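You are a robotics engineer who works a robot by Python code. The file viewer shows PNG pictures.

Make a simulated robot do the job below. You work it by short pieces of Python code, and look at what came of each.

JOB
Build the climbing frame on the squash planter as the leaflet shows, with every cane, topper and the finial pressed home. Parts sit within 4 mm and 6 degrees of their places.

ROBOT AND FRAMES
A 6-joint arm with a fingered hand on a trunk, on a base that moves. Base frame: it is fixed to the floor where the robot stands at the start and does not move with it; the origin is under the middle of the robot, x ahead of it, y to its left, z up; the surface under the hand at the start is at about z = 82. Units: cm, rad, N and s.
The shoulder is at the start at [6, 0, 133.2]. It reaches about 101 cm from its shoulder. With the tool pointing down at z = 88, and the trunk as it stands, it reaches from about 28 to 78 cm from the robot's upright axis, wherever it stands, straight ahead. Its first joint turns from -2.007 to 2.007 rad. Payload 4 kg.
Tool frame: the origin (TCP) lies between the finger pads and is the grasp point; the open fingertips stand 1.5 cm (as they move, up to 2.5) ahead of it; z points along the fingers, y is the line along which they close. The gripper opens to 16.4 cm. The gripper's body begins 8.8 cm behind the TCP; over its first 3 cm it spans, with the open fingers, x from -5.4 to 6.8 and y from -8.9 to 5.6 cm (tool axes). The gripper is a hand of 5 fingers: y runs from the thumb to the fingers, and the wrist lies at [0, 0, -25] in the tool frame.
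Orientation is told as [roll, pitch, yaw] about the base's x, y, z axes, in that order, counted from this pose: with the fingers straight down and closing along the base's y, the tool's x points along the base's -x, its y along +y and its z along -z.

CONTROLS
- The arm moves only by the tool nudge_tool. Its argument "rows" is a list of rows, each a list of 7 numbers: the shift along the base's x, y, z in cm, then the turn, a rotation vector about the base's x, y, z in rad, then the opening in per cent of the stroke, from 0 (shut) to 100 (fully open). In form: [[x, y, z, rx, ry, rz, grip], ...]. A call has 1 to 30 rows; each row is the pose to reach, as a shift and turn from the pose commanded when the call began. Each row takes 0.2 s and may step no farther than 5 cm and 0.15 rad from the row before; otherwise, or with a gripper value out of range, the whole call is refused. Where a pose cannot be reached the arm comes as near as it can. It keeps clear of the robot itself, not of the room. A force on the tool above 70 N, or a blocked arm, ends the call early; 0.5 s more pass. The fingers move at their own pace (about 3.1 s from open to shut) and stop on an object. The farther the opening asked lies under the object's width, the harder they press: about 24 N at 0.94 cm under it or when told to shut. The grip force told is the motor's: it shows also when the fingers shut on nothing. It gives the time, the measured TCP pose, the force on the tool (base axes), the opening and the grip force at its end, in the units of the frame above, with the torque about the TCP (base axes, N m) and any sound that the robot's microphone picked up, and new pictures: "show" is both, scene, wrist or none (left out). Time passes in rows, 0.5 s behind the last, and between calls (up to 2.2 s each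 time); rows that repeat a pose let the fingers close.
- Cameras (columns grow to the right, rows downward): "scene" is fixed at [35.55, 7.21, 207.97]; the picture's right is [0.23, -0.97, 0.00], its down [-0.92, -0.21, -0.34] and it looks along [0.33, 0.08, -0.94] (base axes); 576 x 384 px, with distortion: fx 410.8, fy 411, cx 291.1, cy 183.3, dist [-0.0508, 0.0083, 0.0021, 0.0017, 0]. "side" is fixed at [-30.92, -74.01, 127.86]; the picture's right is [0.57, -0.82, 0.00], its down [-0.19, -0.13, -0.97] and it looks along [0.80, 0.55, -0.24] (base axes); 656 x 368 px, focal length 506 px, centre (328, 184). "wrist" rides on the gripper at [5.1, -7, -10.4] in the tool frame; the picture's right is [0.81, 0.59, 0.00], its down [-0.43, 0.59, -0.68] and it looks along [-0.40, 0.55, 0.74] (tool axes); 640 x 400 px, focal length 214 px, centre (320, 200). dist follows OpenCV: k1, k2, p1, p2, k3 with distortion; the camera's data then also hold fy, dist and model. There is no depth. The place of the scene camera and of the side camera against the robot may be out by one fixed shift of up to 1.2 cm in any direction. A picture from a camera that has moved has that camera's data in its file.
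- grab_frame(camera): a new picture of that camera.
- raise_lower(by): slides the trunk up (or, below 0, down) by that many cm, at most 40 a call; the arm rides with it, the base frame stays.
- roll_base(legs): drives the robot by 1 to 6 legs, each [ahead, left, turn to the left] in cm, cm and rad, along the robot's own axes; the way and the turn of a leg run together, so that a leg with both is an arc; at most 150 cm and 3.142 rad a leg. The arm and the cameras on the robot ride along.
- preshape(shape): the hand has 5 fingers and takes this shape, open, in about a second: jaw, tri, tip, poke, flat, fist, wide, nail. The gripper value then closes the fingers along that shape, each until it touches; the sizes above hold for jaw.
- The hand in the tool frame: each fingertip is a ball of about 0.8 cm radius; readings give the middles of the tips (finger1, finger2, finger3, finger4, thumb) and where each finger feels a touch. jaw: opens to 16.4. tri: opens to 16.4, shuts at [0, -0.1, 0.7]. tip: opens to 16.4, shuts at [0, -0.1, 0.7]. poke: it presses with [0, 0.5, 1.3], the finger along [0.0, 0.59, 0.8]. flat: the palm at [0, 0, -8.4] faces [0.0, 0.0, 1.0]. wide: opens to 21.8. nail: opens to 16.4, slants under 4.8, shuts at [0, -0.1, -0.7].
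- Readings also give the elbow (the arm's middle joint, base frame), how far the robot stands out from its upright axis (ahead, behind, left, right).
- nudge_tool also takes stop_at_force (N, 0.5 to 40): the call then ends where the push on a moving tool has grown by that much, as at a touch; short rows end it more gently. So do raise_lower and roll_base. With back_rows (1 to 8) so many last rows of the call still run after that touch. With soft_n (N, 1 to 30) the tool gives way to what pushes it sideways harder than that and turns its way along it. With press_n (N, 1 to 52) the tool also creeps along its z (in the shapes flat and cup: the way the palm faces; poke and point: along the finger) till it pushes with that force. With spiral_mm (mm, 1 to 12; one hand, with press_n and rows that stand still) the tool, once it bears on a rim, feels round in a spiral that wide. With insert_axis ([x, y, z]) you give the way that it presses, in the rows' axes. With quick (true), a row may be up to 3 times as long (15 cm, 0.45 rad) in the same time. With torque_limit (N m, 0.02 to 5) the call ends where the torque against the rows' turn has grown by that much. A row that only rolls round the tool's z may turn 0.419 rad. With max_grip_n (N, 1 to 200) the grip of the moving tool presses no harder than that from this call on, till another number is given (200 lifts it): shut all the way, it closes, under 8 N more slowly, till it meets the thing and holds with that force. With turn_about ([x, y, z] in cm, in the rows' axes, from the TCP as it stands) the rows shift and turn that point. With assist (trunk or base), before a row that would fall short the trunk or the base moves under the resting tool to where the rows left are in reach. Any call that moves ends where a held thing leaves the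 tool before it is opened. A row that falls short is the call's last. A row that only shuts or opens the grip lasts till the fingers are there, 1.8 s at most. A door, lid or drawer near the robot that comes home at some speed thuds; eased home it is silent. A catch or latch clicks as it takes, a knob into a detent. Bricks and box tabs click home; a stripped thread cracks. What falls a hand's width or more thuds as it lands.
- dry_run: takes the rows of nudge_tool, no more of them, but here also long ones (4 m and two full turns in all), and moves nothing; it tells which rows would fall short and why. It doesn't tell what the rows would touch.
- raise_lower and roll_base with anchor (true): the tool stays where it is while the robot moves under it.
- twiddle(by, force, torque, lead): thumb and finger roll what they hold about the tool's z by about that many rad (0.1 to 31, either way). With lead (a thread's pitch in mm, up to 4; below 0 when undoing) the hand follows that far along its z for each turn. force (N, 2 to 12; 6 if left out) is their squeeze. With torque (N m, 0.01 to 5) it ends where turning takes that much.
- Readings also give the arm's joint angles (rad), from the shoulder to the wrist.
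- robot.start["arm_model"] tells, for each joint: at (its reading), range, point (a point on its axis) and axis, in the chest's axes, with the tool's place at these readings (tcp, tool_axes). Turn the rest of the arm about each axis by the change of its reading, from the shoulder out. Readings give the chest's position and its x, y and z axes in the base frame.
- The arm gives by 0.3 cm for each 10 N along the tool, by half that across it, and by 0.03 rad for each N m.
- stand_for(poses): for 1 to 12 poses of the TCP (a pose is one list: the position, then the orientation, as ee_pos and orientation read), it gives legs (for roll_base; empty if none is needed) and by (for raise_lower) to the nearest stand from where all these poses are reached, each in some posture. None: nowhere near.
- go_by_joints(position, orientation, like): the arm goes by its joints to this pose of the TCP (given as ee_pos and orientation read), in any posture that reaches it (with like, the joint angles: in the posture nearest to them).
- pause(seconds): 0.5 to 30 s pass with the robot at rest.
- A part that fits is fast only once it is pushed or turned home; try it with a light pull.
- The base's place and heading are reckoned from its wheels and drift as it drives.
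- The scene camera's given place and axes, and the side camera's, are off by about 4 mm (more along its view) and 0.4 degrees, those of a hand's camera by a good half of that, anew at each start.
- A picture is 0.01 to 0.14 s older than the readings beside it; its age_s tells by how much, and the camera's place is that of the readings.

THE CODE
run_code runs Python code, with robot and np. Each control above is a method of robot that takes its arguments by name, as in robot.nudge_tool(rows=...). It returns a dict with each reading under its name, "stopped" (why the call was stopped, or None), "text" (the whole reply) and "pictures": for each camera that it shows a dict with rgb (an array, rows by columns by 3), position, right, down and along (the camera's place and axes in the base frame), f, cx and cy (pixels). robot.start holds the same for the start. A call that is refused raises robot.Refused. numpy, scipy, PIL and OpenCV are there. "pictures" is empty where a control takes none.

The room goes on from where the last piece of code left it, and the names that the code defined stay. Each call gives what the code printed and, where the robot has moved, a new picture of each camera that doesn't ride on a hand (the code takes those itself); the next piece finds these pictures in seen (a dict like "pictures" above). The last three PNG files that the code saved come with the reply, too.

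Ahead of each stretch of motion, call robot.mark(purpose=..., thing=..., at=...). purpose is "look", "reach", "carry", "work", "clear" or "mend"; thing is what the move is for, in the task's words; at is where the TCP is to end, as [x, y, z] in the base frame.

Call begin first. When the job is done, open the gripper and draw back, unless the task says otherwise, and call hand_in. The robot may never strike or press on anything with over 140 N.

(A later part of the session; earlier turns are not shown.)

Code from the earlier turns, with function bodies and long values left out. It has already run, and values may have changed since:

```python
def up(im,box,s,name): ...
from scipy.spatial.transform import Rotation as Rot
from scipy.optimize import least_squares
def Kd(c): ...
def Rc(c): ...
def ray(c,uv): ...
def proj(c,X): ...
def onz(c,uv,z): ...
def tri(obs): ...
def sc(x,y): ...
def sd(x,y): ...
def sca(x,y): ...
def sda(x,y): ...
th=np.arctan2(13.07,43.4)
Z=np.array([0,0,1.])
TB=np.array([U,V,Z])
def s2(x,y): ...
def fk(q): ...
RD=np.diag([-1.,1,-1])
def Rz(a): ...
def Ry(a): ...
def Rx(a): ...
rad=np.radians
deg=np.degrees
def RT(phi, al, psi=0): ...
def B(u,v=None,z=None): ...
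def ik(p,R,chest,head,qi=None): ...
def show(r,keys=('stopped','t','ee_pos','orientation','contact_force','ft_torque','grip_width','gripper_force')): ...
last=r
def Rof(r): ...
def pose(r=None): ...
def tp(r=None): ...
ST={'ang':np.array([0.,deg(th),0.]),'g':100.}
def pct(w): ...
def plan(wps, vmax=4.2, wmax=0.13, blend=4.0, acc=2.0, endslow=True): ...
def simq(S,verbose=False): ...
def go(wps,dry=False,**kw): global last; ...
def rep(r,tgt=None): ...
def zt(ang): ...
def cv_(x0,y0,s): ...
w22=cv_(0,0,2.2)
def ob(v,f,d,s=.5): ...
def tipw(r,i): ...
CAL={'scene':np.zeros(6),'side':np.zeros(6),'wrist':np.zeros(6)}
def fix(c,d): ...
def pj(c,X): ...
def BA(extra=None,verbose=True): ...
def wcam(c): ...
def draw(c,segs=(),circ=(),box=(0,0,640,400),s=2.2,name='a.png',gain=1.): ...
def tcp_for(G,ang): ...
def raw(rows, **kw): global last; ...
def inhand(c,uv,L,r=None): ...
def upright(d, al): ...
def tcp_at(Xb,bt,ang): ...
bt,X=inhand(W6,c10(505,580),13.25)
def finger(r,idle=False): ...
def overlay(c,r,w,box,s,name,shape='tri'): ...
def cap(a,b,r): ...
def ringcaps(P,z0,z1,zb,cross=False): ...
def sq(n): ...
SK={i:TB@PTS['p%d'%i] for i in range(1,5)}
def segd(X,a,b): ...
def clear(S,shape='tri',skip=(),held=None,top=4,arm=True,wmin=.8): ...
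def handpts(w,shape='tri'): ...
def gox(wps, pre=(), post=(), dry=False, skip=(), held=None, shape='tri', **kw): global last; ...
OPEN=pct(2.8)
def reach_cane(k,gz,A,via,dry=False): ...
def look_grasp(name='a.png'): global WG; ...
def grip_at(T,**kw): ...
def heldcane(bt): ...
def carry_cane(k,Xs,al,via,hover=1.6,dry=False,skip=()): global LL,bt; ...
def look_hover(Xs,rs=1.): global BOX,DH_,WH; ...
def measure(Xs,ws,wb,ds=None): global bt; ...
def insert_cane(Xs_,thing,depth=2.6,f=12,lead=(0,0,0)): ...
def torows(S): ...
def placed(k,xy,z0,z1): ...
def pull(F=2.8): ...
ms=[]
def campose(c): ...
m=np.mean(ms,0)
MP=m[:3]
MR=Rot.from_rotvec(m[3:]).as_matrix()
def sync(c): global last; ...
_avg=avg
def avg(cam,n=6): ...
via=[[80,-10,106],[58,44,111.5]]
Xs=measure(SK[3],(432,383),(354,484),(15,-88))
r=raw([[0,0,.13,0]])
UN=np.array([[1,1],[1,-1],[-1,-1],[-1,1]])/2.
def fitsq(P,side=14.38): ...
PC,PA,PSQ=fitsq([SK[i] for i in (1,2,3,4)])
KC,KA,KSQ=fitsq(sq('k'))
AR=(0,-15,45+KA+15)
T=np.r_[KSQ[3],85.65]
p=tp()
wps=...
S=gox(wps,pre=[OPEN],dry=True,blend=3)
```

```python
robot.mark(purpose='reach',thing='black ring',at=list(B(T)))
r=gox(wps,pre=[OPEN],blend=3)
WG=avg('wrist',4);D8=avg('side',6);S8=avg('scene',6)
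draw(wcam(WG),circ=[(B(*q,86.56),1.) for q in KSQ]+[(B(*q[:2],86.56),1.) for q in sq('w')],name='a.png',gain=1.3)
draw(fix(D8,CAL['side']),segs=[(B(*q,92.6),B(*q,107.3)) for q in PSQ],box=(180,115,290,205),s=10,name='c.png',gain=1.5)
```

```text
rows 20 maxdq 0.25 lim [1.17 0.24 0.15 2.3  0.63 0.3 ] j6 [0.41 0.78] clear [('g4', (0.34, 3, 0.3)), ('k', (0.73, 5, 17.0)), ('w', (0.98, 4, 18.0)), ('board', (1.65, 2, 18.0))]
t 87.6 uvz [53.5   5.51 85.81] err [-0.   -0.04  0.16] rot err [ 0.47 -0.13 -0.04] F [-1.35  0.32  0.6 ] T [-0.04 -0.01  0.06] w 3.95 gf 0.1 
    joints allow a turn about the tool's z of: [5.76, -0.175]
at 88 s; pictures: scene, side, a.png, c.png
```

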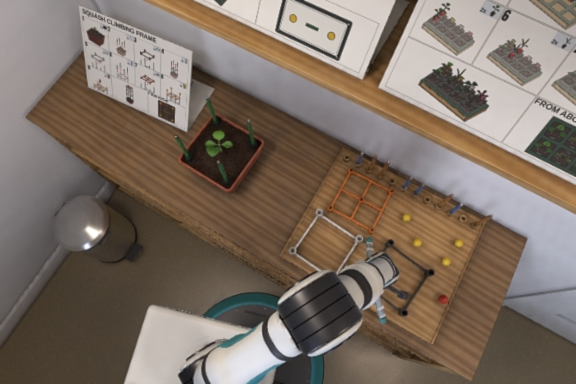

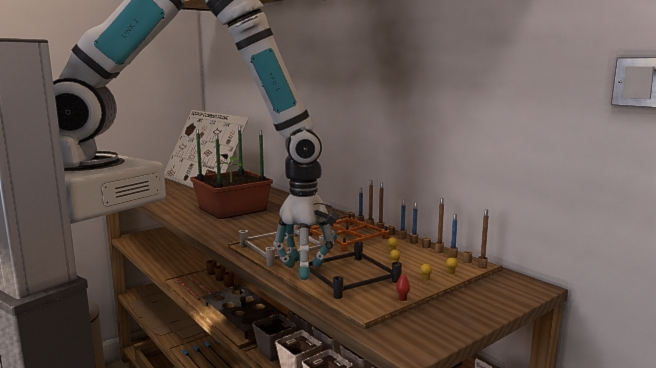

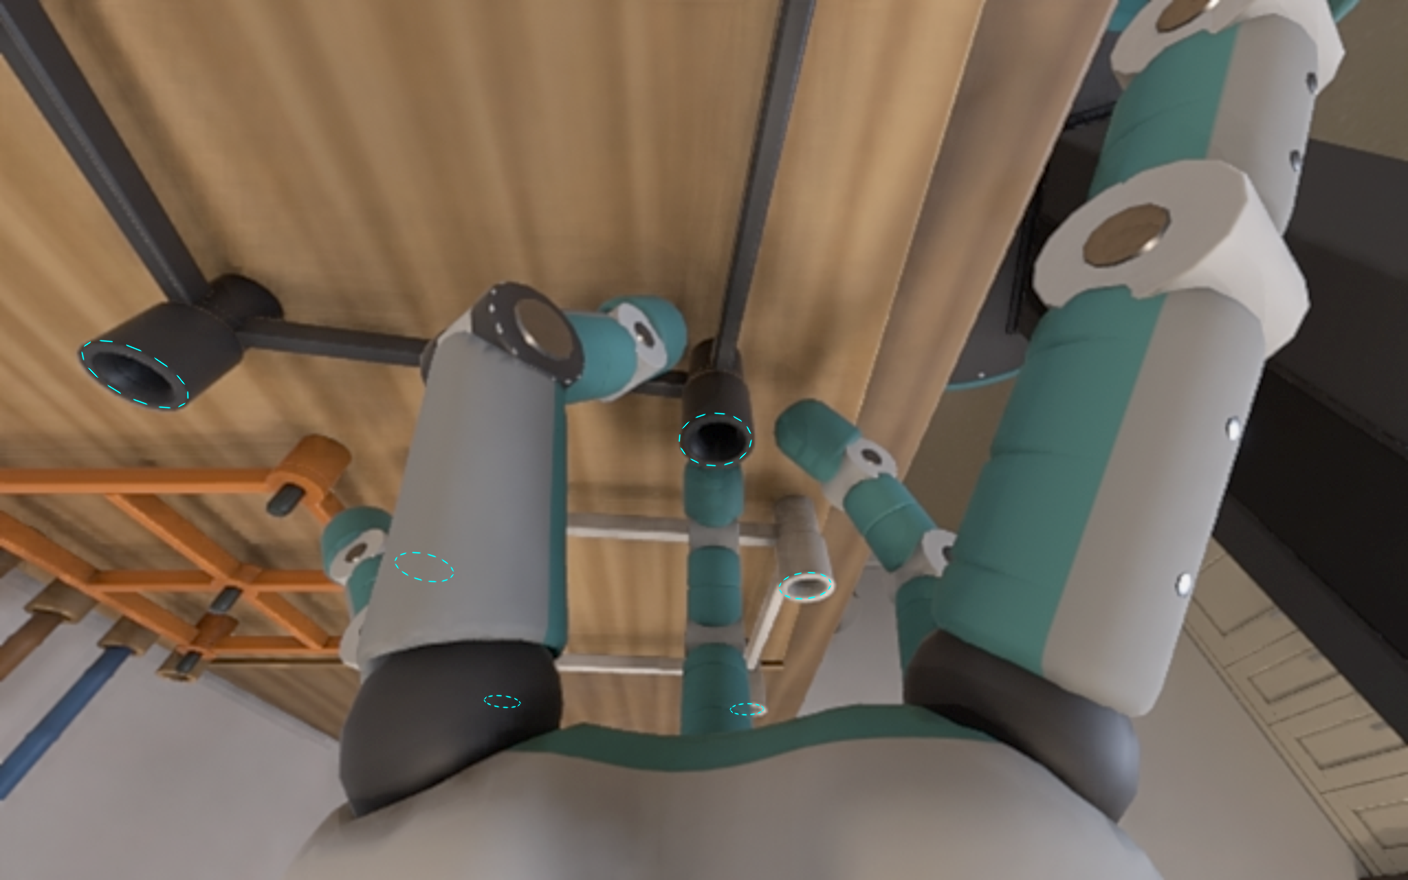

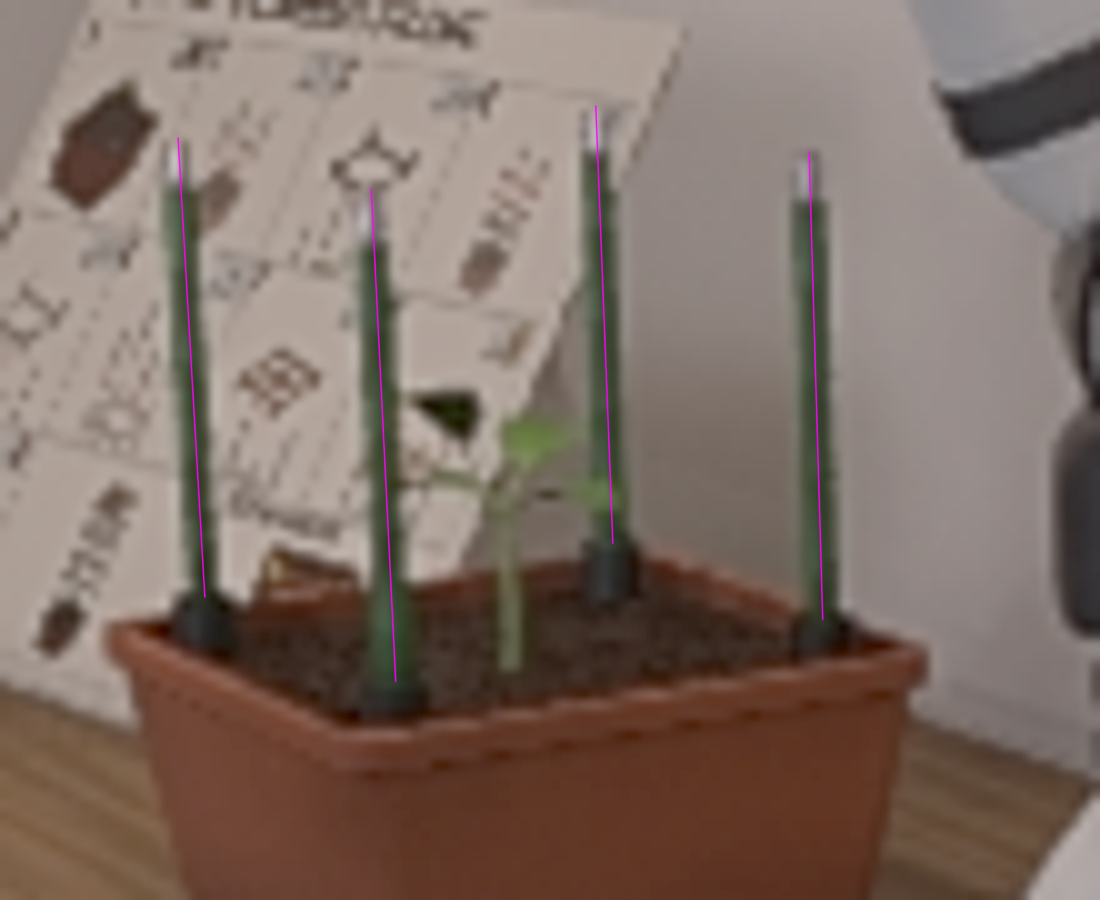

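```python
r=raw([[0,0,0,0],[0,0,0,0]])
print(r['fingertips'])
Tg=tp();pg,Rg=pose()
KT=np.array([Rg.T@(B(*q,86.56)-pg) for q in KSQ]);print(KT)
robot.mark(purpose='carry',thing='black ring',at=list(B(Tg+[0,2,12])))
r=gox([(Tg+[0,0,4],None,0,1.5),(Tg+[0,2,12],None,0,3)],skip=['k'])
WG=avg('wrist',4);D8=avg('side',6);S8=avg('scene',6)
p,R=pose();Kp=[p+R@q for q in KT]
draw(wcam(WG),circ=[(q,1.) for q in Kp],name='a.png',gain=1.3)
draw(fix(D8,CAL['side']),circ=[(q,1.) for q in Kp]+[(q-4*Z,.85) for q in Kp],box=(280,180,410,260),s=10,name='b.png',gain=1.7)
draw(fix(S8,CAL['scene']),circ=[(q,1.) for q in Kp],box=(350,230,460,330),s=9,name='c.png',gain=1.3)
```

```text
t 89.5 uvz [53.5   5.51 85.79]  rot err [ 0.47 -0.13 -0.04] F [-0.12  0.38  0.6 ] T [0.01 0.07 0.05] w 1.62 gf 24.3 
    mean force: [0.03, -0.14, 0.3]
    touch: [-, [0.78, 0.88, 0.62], [-0.47, 0.85, 0.7], -, [0.25, -0.92, 0.65]]
    joints allow a turn about the tool's z of: [5.76, -0.175]
[[10.02, -3.26, -0.13], [1.02, 1.37, 0.65], [-0.87, 1.25, 0.61], [-10.2, -3.28, -0.19], [0.0, -1.26, 0.65]]
[[-10.21 -10.12  -0.79]
 [ -0.05 -20.3   -0.91]
 [ 10.13 -10.14  -0.89]
 [ -0.03   0.04  -0.77]]
rows 7 maxdq 0.07 lim [1.17 0.6  0.38 2.84 0.74 0.28] j6 [0.42 0.68] clear [('w', (1.6, 4, 0.0)), ('board', (2.96, 2, 0.0)), ('o', (3.33, 4, 0.0)), ('y1', (13.29, 4, 0.0))]
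t 91.4 uvz [53.38  7.52 97.79] err [-0.12  0.01  0.  ] rot err [-0.01  0.36 -0.1 ] F [-0.05  0.51 -1.  ] T [ 0.05  0.04 -0.01] w 1.62 gf 24.1 
    touch: [-, [0.94, 0.89, 0.56], [-0.56, 0.79, 0.56], -, [0.23, -1.02, 0.57]]
    joints allow a turn about the tool's z of: [5.585, -0.349]
at 91 s; pictures: scene, side, a.png, b.png, c.png
```

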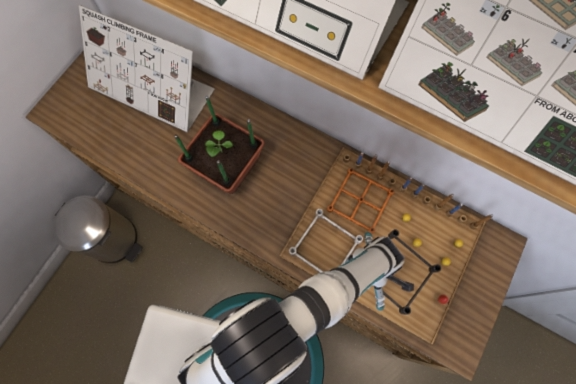

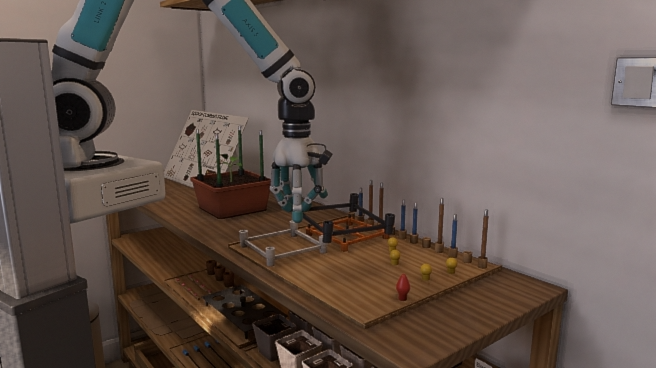

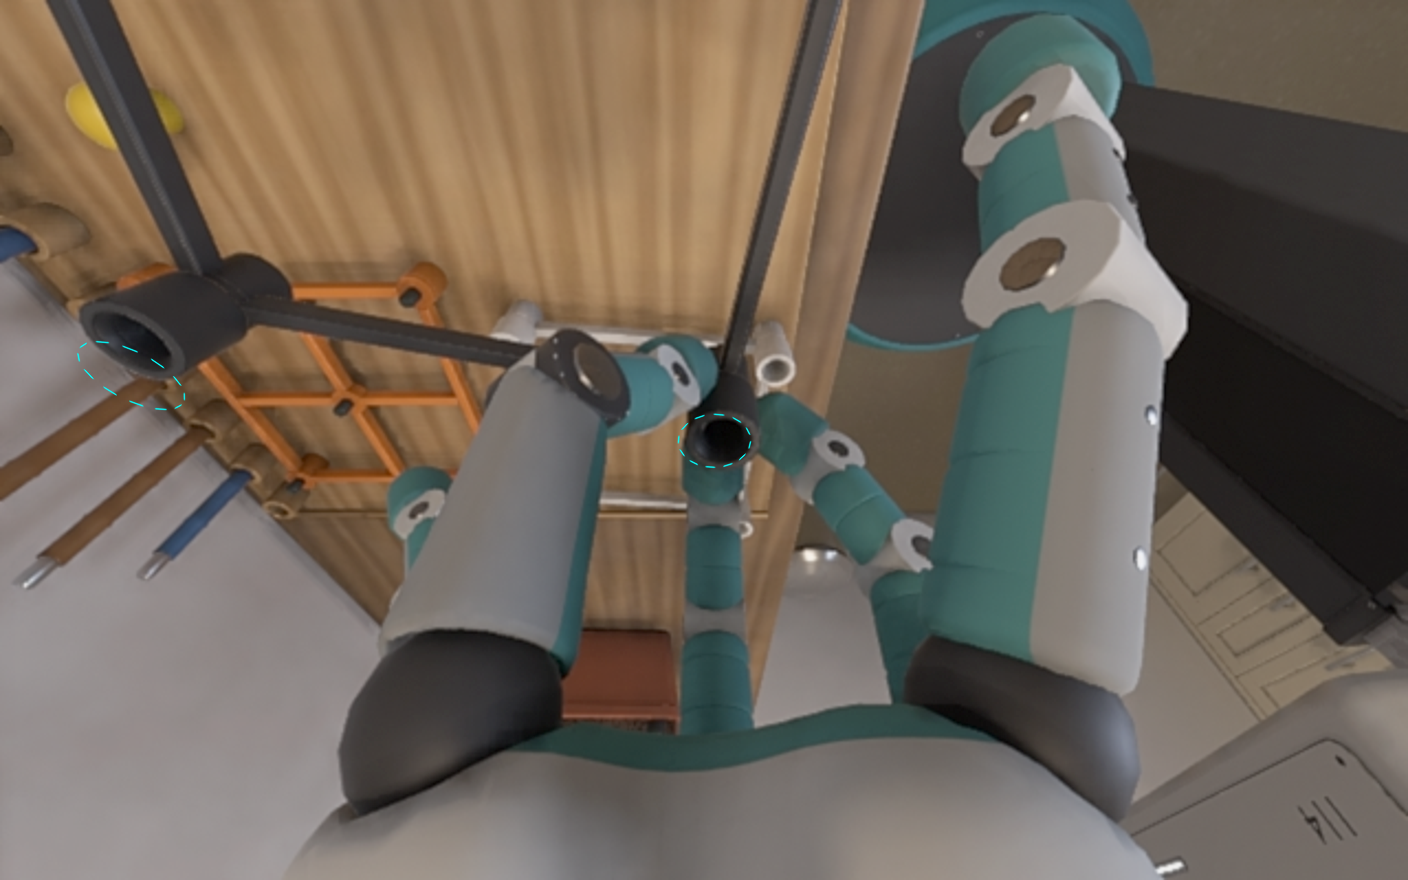

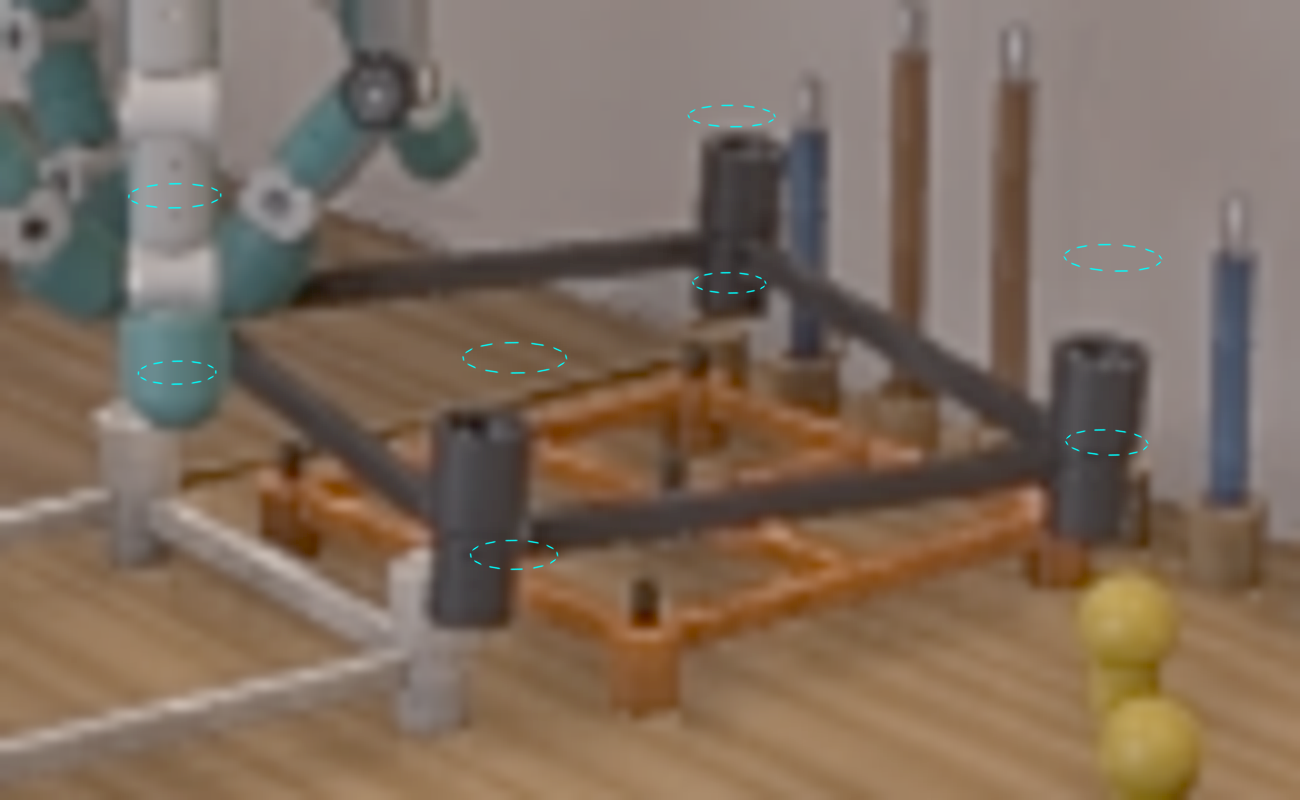

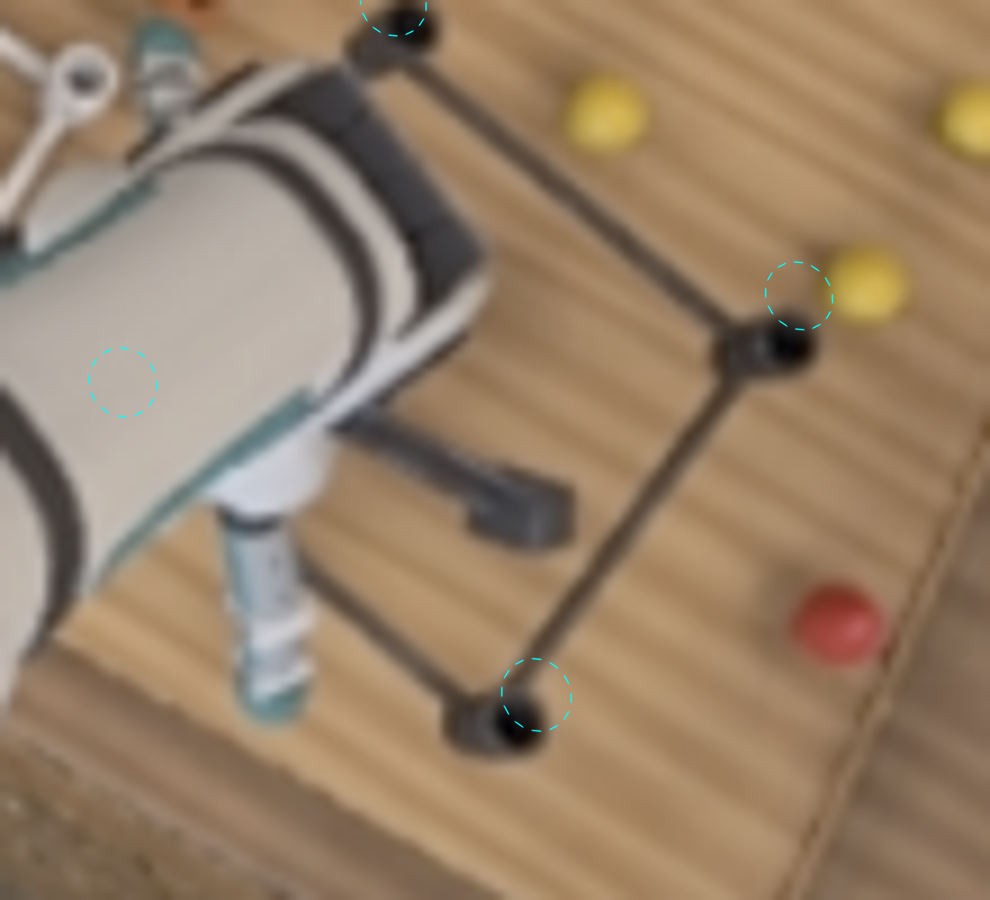

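```python
SIDE=14.38
LOC=np.c_[SIDE*UN,np.zeros(4)]   # corner tops in the ring frame (table-like axes)
def fitring(obs,init,off=None,verbose=True):
    # obs: (cam,index or point,uv,sigma); init: (centre in base, R base)
    def un(x): return init[0]+x[:3],Rot.from_rotvec(x[3:6]).as_matrix()@init[1]
    def f(x):
        c,Rr=un(x);res=[]
        for cam,i,uv,s in obs:
            q=LOC[i] if np.isscalar(i) else np.array(i)
            res.append((pj(cam,c+Rr@q)-uv)/s)
        res.append(x[:3]/3);res.append(x[3:6]/.2)
        return np.concatenate(res)
    s=least_squares(f,np.zeros(6));c,Rr=un(s.x)
    if verbose: print('res',s.fun[:-6].round(1))
    return c,Rr
def to_hand(c,Rr):
    p,R=pose();return R.T@(c-p),R.T@Rr
def angs(R,near):
    f=lambda x:np.r_[Rot.from_matrix(RT(*x)@R.T).as_rotvec()*100,(x[1]-near[1])*1e-4]
    zt_=TB@R[:,2];phi=deg(np.arccos(-zt_[2]));al=deg(np.arctan2(zt_[1],zt_[0]))
    best=None
    for ph,a in ((phi,al),(-phi,al+180),(-phi,al-180)):
        if best is None or abs(a-near[1])<abs(best[1]-near[1]): best=(ph,a)
    M=(Rz(rad(best[1])-th)@Ry(-rad(best[0]))).T@R@RD
    ps=deg(np.arctan2(M[1,0],M[0,0]));ps+=360*np.round((near[1]+near[2]-best[1]-ps)/360)
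    return (best[0],best[1],ps)
def ringtarget(RH,cz,yaw,near,c=None):
    Rr=Rz(rad(yaw)-th);R=Rr@RH[1].T
    c=PC if c is None else c
    return TB@(B(*c,cz)-R@RH[0]),angs(R,near)
def heldring(RH,h=4.05,grid=False):
    P=[]
    for i in range(4):
        for z in (-1,-h+.85): P.append([*(RH[0]+RH[1]@(LOC[i]+[0,0,z])),.9,9])
        for s in np.linspace(0,1,10): P.append([*(RH[0]+RH[1]@(LOC[i]*(1-s)+LOC[(i+1)%4]*s+[0,0,-h+1.7])),.4,9])
    return np.array(P)
Wc,Dc,Sc=wcam(WG),fix(D8,CAL['side']),fix(S8,CAL['scene'])
fd=cv_(280,180,10);fs=cv_(350,230,9)
obs=[(Wc,3,w22(721,438),.7),(Wc,0,w22(130,338),1.2),(Dc,0,fd(742,143),.5),(Dc,1,fd(1100,348),.5),(Dc,2,fd(483,420),.5),(Sc,0,fs(408,28),.5),(Sc,1,fs(790,346),.5),(Sc,2,fs(515,722),.5)]
c,Rr=fitring(obs,(np.mean(Kp,0),Rz(rad(KA)-th)))
print(TB@c,deg(Rot.from_matrix(TB@Rr).as_rotvec()))
RH=to_hand(c,Rr)
TOP=107.25
T,A=ringtarget(RH,TOP+4.05+1.5,PA,ST['ang']);print(T,A)
wps=[([53,24,108],None,0),(T+[-1,-10,3],A,0),(T+[0,0,2.2],A,0),(T,A,0,1.5)]
S=gox(wps,dry=True,skip=['k'],held=heldring(RH),blend=5,vmax=3.6)
print(S[:,:6])
```

```text
res [-0.   0.2  0.5  0.1  0.9 -0.2  0.3 -0.3 -0.2  0.3  0.8  0.1  0.  -0.5  0.1  0.5]
[58.91 -1.05 97.89] [  4.22   1.66 -11.15]
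[ 59.65  69.5  111.96] (np.float64(4.548402111551809), np.float64(-69.62720485094), np.float64(114.6786351400895))
rows 21 maxdq 0.11 lim [1.22 0.29 0.3  2.79 0.1  0.35] j6 [0.68 1.32] clear [('g1', (1.2, 9, 20.0)), ('g2', (1.3, 9, 20.0)), ('g3', (1.3, 9, 20.0)), ('g4', (1.3, 9, 20.0))]
[[ 53.39   8.99  98.73   0.   -15.    51.57]
 [ 53.32  11.82 100.48   0.   -15.    51.57]
 [ 53.24  14.8  102.32   0.   -15.    51.57]
 [ 53.16  17.79 104.16   0.   -15.    51.57]
 [ 53.1   20.79 105.98   0.01 -15.11  51.7 ]
 [ 53.21  23.94 107.5    0.14 -16.7   53.54]
 [ 53.54  27.26 108.59   0.43 -20.2   57.57]
 [ 54.06  30.65 109.3    0.85 -25.24  63.39]
 [ 54.6   34.05 109.97   1.29 -30.47  69.44]
 [ 55.14  37.45 110.64   1.72 -35.7   75.49]
 [ 55.68  40.86 111.31   2.16 -40.94  81.53]
 [ 56.22  44.26 111.97   2.6  -46.17  87.58]
 [ 56.77  47.66 112.64   3.03 -51.4   93.62]
 [ 57.31  51.06 113.31   3.47 -56.64  99.67]
 [ 57.85  54.46 113.97   3.9  -61.87 105.72]
 [ 58.37  57.89 114.52   4.28 -66.45 111.01]
 [ 58.81  61.36 114.71   4.5  -69.04 114.  ]
 [ 59.18  64.84 114.53   4.55 -69.63 114.68]
 [ 59.51  68.11 114.27   4.55 -69.63 114.68]
 [ 59.65  69.5  113.13   4.55 -69.63 114.68]
 [ 59.65  69.5  111.96   4.55 -69.63 114.68]]
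at 91 s; pictures: none, as the robot has not moved
```

```python
T,A=ringtarget(RH,TOP+4.05+2.0,PA,ST['ang'])
wps=[([53,24,108],None,0),(T+[-1,-12,2.2],A,0),(T+[0,-1,1.4],A,0),(T,A,0,1.5)]
robot.mark(purpose='carry',thing='black ring',at=list(B(T)))
r=gox(wps,skip=['k'],held=heldring(RH),blend=5,vmax=3.6)
def look_ring(TOP,h=4.05,rb=.85):
    global Wc,Dc,Sc,fd,fs,RP
    Wc=wcam(avg('wrist',4));Dc=fix(avg('side',8),CAL['side']);Sc=fix(avg('scene',8),CAL['scene'])
    p,R=pose();RP=(p+R@RH[0],R@RH[1]);Kp=[RP[0]+RP[1]@q for q in LOC]
    tips=[(B(*q,TOP),.37) for q in PSQ]
    cs=[(q,1.) for q in Kp]+[(q-h*RP[1][:,2],rb) for q in Kp]+tips
    draw(Wc,circ=cs,name='a.png',gain=1.3)
    c=pj(Dc,RP[0]).round().astype(int);bx=(c[0]-48,c[1]-22,c[0]+48,c[1]+42);fd=cv_(bx[0],bx[1],14)
    draw(Dc,circ=cs,box=bx,s=14,name='b.png',gain=1.7)
    c=pj(Sc,RP[0]).round().astype(int);bx=(c[0]-58,c[1]-58,c[0]+58,c[1]+58);fs=cv_(bx[0],bx[1],9)
    draw(Sc,circ=[(q,1.) for q in Kp]+tips,box=bx,s=9,name='c.png',gain=1.5)
look_ring(TOP)
```

```text
rows 21 maxdq 0.11 lim [1.22 0.29 0.3  2.78 0.1  0.35] j6 [0.68 1.31] clear [('g1', (1.7, 9, 20.0)), ('g2', (1.8, 9, 20.0)), ('g3', (1.8, 9, 20.0)), ('g4', (1.8, 9, 20.0))]
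t 96.1 uvz [ 59.85  69.68 112.43] err [ 0.2   0.18 -0.03] rot err [-0.27 -0.09  0.2 ] F [-1.22 -0.47  0.3 ] T [0.06 0.03 0.01] w 1.58 gf 23.9 
    touch: [-, [0.96, 0.8, 0.56], [-0.44, 0.85, 0.6], -, [0.16, -0.98, 0.57]]
    joints allow a turn about the tool's z of: [4.538, -1.396]
at 96 s; pictures: scene, side, a.png, b.png, c.png
```

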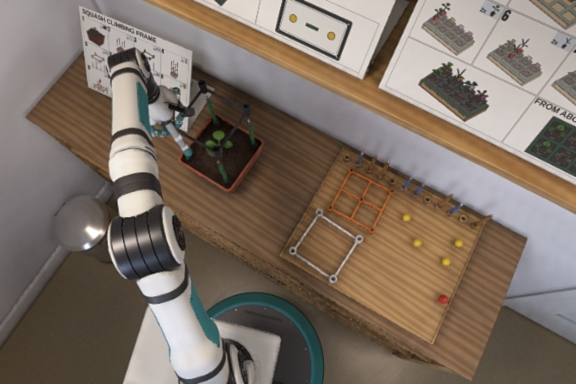

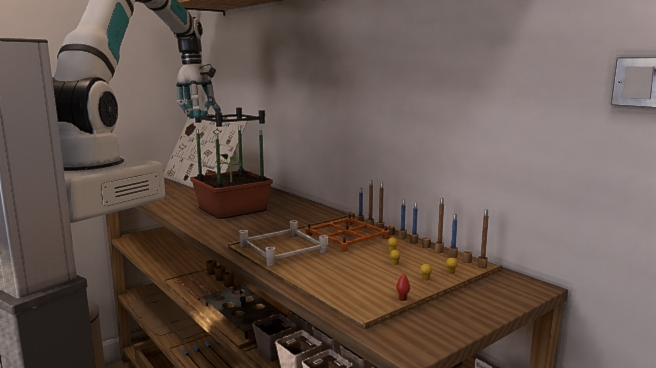

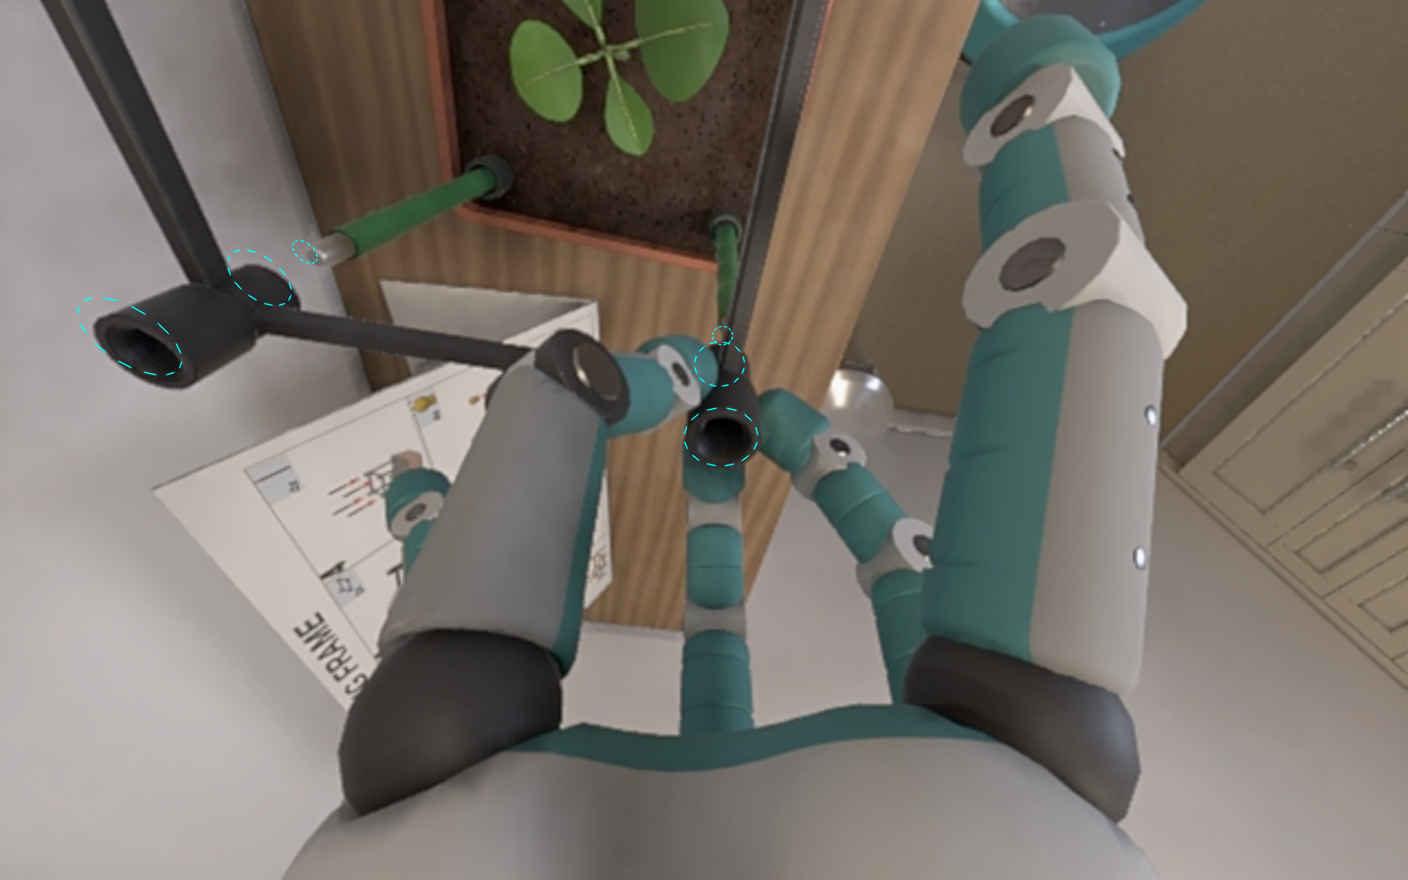

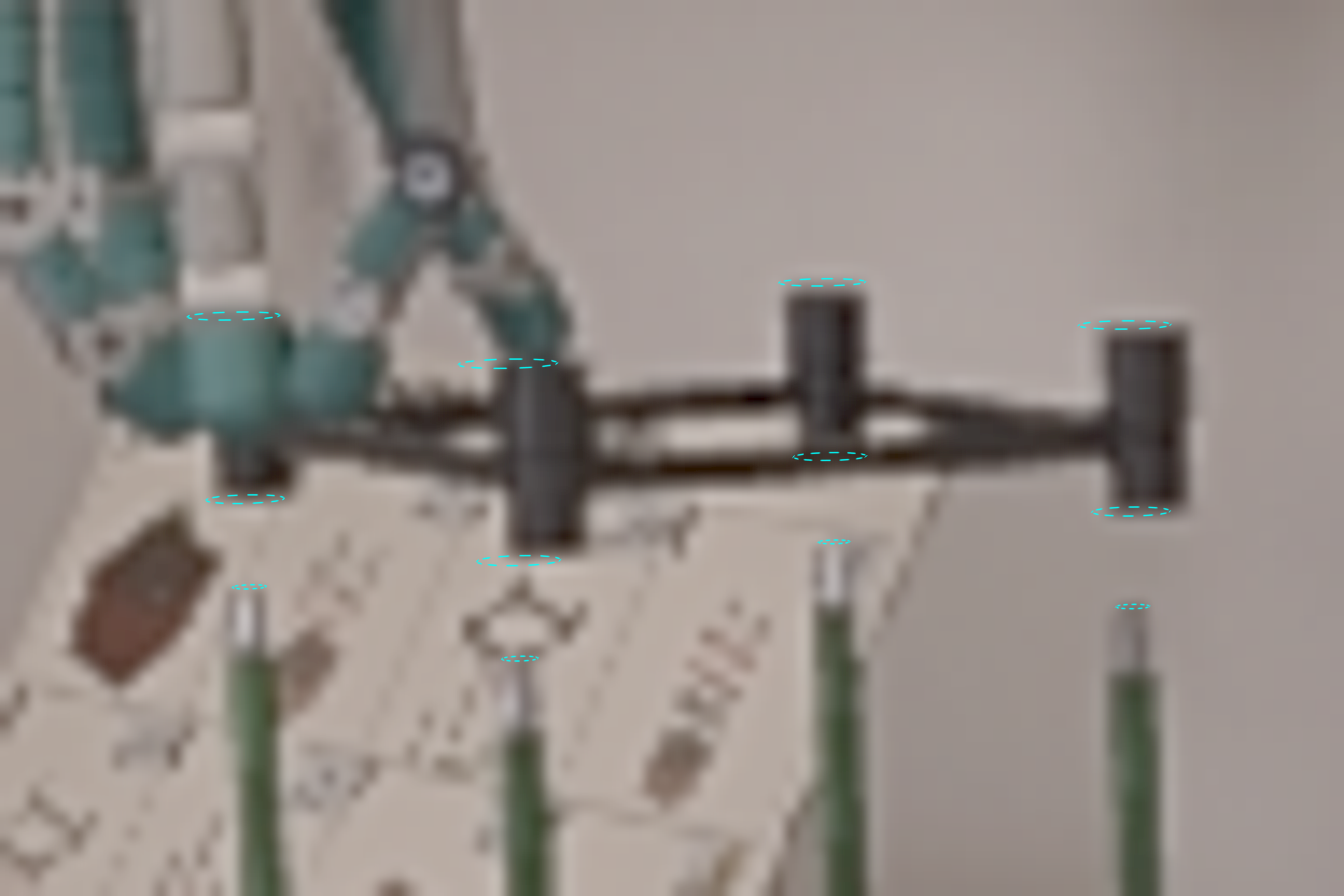

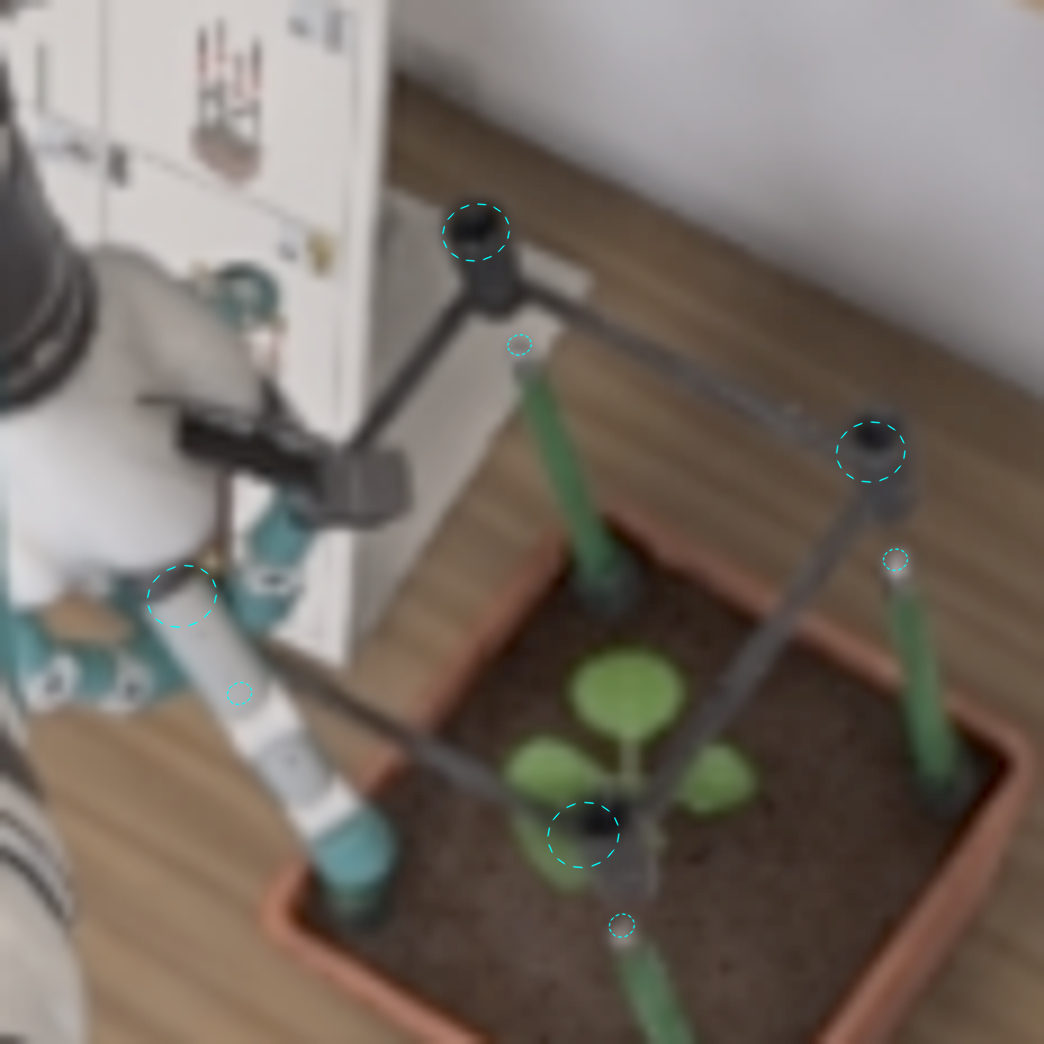

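```python
def refit_cam(Wc,stat):
    def f(x):
        c=fix(Wc,x);return np.concatenate([(pj(c,X)-uv)/s for X,uv,s in stat]+[x[:3]/.15,x[3:]/rad(.25)])
    s=least_squares(f,np.zeros(6));print('cam shift',TB@Rc(Wc).T@s.x[:3],deg(s.x[3:]),'res',s.fun[:-6].round(1));return fix(Wc,s.x)
Wc2=refit_cam(Wc,[(B(*PSQ[0],106.55),w22(330,250),1.),(B(*PSQ[0],92.6),w22(488,177),.8),(B(*PSQ[3],92.6),w22(724,228),.8)])
def bot(i,h=4.05): return LOC[i]-[0,0,h]
obs=[(Wc2,3,w22(721,436),.7),(Wc2,0,w22(143,352),1.2),(Dc,bot(3),fd(255,490),.3),(Dc,bot(2),fd(547,551),.3),(Dc,bot(1),fd(1148,510),.3),(Dc,2,fd(541,364),.4),(Dc,1,fd(1146,331),.3),(Dc,0,fd(826,291),.3),(Sc,0,fs(474,230),.5),(Sc,1,fs(872,440),.5),(Sc,2,fs(600,822),.5)]
c,Rr=fitring(obs,RP)
def ringrep(c,Rr,h=4.05):
    print('centre',TB@c,'rot',deg(Rot.from_matrix(TB@Rr).as_rotvec()))
    for i in range(4): print('  corner',i+1,TB@(c+Rr@bot(i,h))-np.r_[PSQ[i],TOP])
ringrep(c,Rr)
RH=to_hand(c,Rr)
```

```text
cam shift [ 0.17 -0.04  0.08] [ 0.11  0.4  -0.04] res [ 0.3 -1.1 -1.7  0.   0.6  1.4]
res [ 0.3  0.4  1.1 -1.8  0.   0.4 -0.1  1.1  0.   1.  -0.3 -0.9 -0.3 -0.6  0.2 -2.1  0.  -1.6  0.9 -1.4 -0.1 -0.9]
centre [ 66.91  62.16 113.31] rot [ 0.11  0.6  -0.81]
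  corner 1 [0.32 0.52 1.94]
  corner 2 [0.76 0.51 1.92]
  corner 3 [0.75 0.06 2.07]
  corner 4 [0.3  0.07 2.1 ]
at 96 s; pictures: none, as the robot has not moved
```

```python
T1,A=ringtarget(RH,TOP+4.05+.6,PA,ST['ang']);T2,_=ringtarget(RH,TOP+4.05-2.0,PA,ST['ang'])
robot.mark(purpose='carry',thing='black ring',at=list(B(T2+[0,0,.5])))
r=go([(T1,A,0,.4),(T2,A,0,.4)],blend=.3,stop_at_force=4);ST['ang']=np.array(A)
look_ring(TOP);ringrep(*RP)
```

```text
t 98.9 uvz [ 59.27  69.56 108.88] err [-0.14 -0.07  0.59] rot err [-0.29 -0.54 -1.39] F [ 0.58  0.49 -0.3 ] T [ 0.07  0.05 -0.01] w 1.57 gf 24.2 STOP:stopped in row 11: the force on the tool changed by as much as was asked; the commanded pose now lies on the row's line, as far along as the tool got
    touch: [-, [0.75, 0.81, 0.53], [-0.56, 0.79, 0.51], -, [0.13, -1.0, 0.64]]
    joints allow a turn about the tool's z of: [4.363, -1.396]
    stopped in row 11: the force on the tool changed by as much as was asked; the commanded pose now lies on the row's line, as far along as the tool got
centre [ 66.32  61.82 109.84] rot [ 0.25  0.16 -2.44]
  corner 1 [-0.04 -0.02 -1.45]
  corner 2 [-0.   -0.02 -1.51]
  corner 3 [-0.01 -0.06 -1.47]
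  corner 4 [-0.04 -0.06 -1.41]
at 99 s; pictures: scene, side, a.png, b.png, c.png
```

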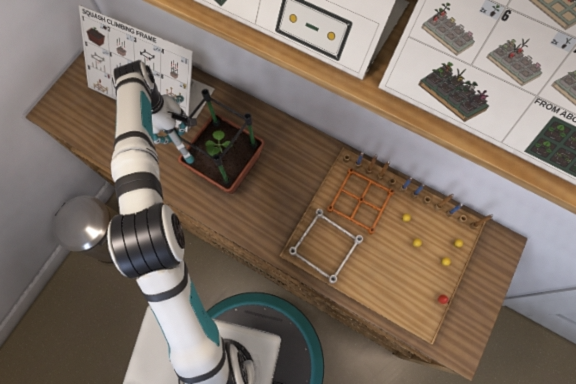

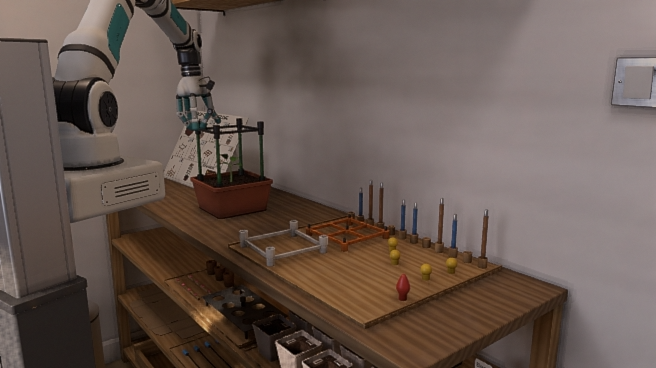

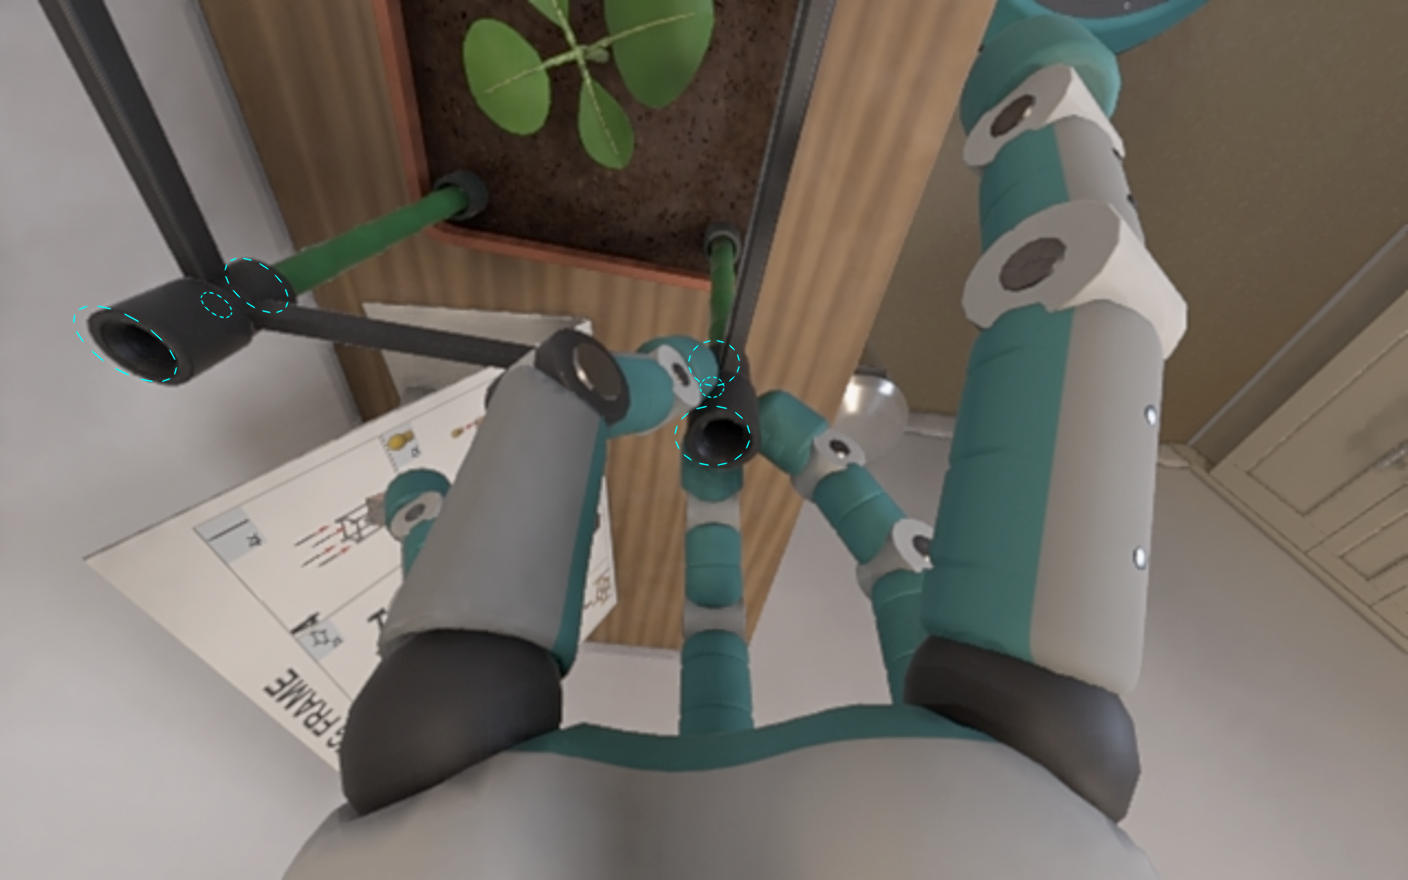

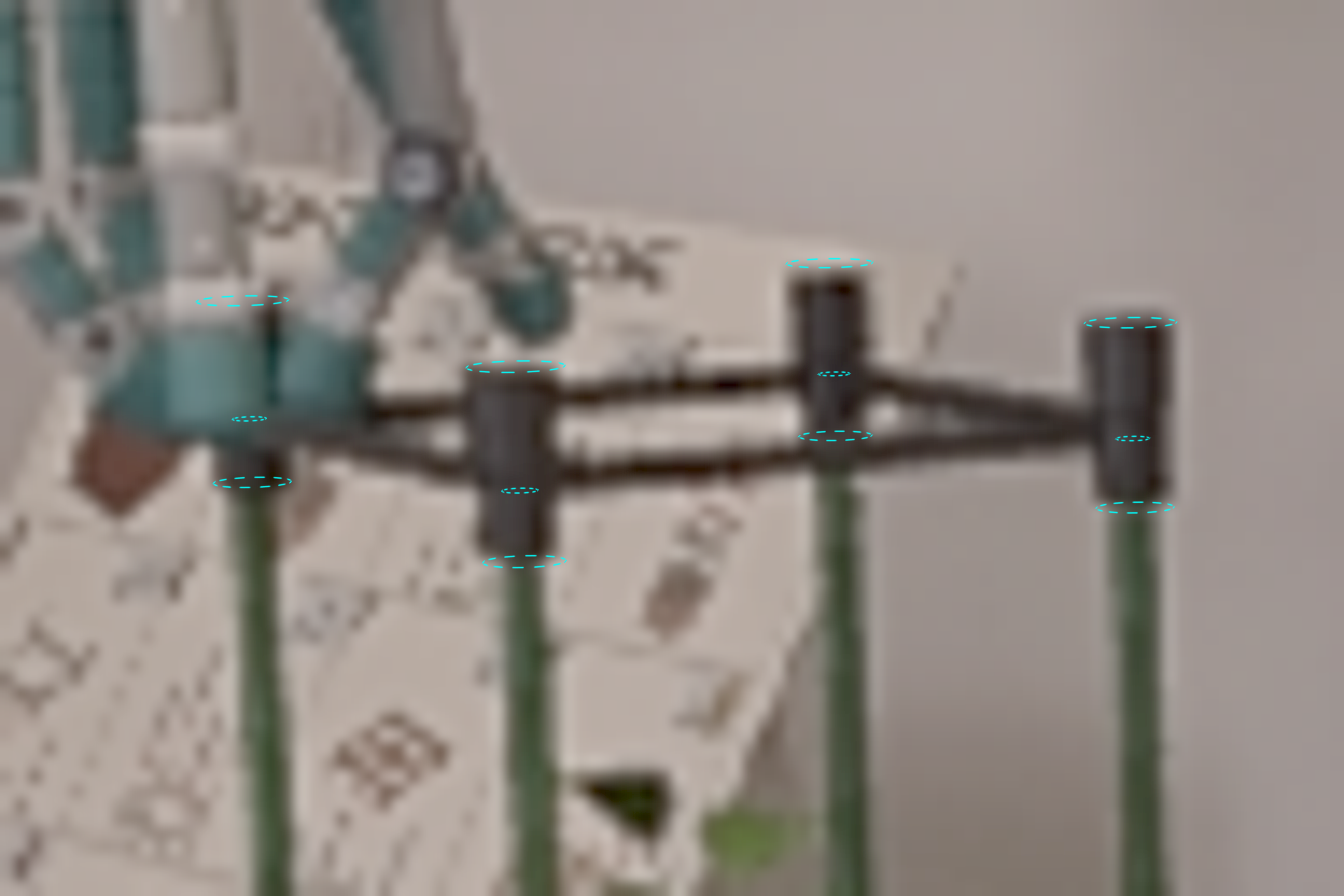

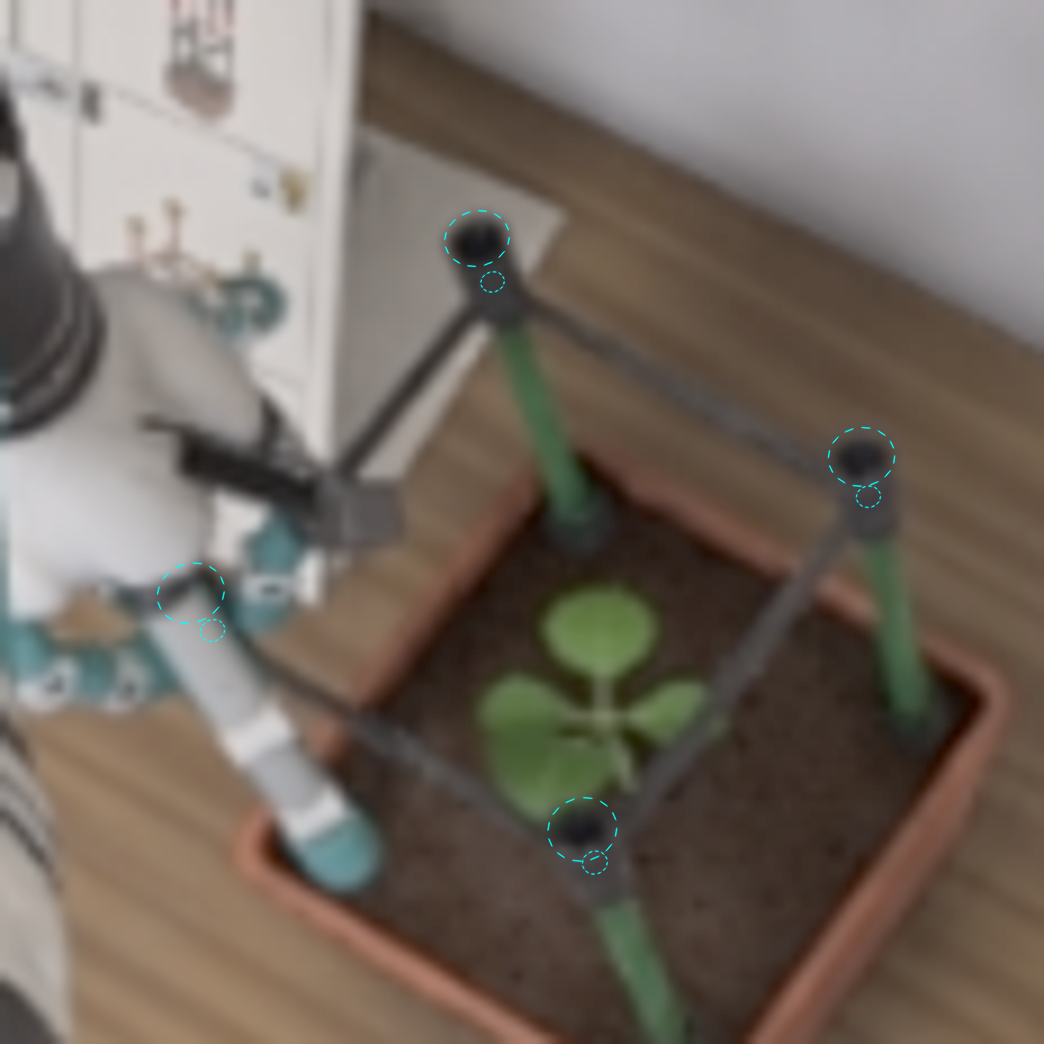

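```python
robot.mark(purpose='work',thing='black ring',at=list(B(tp()-[0,0,.1])))
r=raw([[0,0,-.25,0],[0,0,-.5,0],[0,0,-.7,0]],stop_at_force=12)
```

```text
t 100.4 uvz [ 59.29  69.55 108.85]  rot err [0.33 0.05 0.13] F [-0.35 -0.21  3.7 ] T [0.05 0.03 0.  ] w 1.59 gf 24.2 STOP:stopped in row 3: the force on the tool changed by as much as was asked; the commanded pose now lies on the row's line, as far along as the tool got
    touch: [-, [0.86, 0.89, 0.64], [-0.52, 0.83, 0.65], -, [0.18, -0.98, 0.59]]
    joints allow a turn about the tool's z of: [4.363, -1.396]
    stopped in row 3: the force on the tool changed by as much as was asked; the commanded pose now lies on the row's line, as far along as the tool got
at 100 s; pictures: scene, side
```

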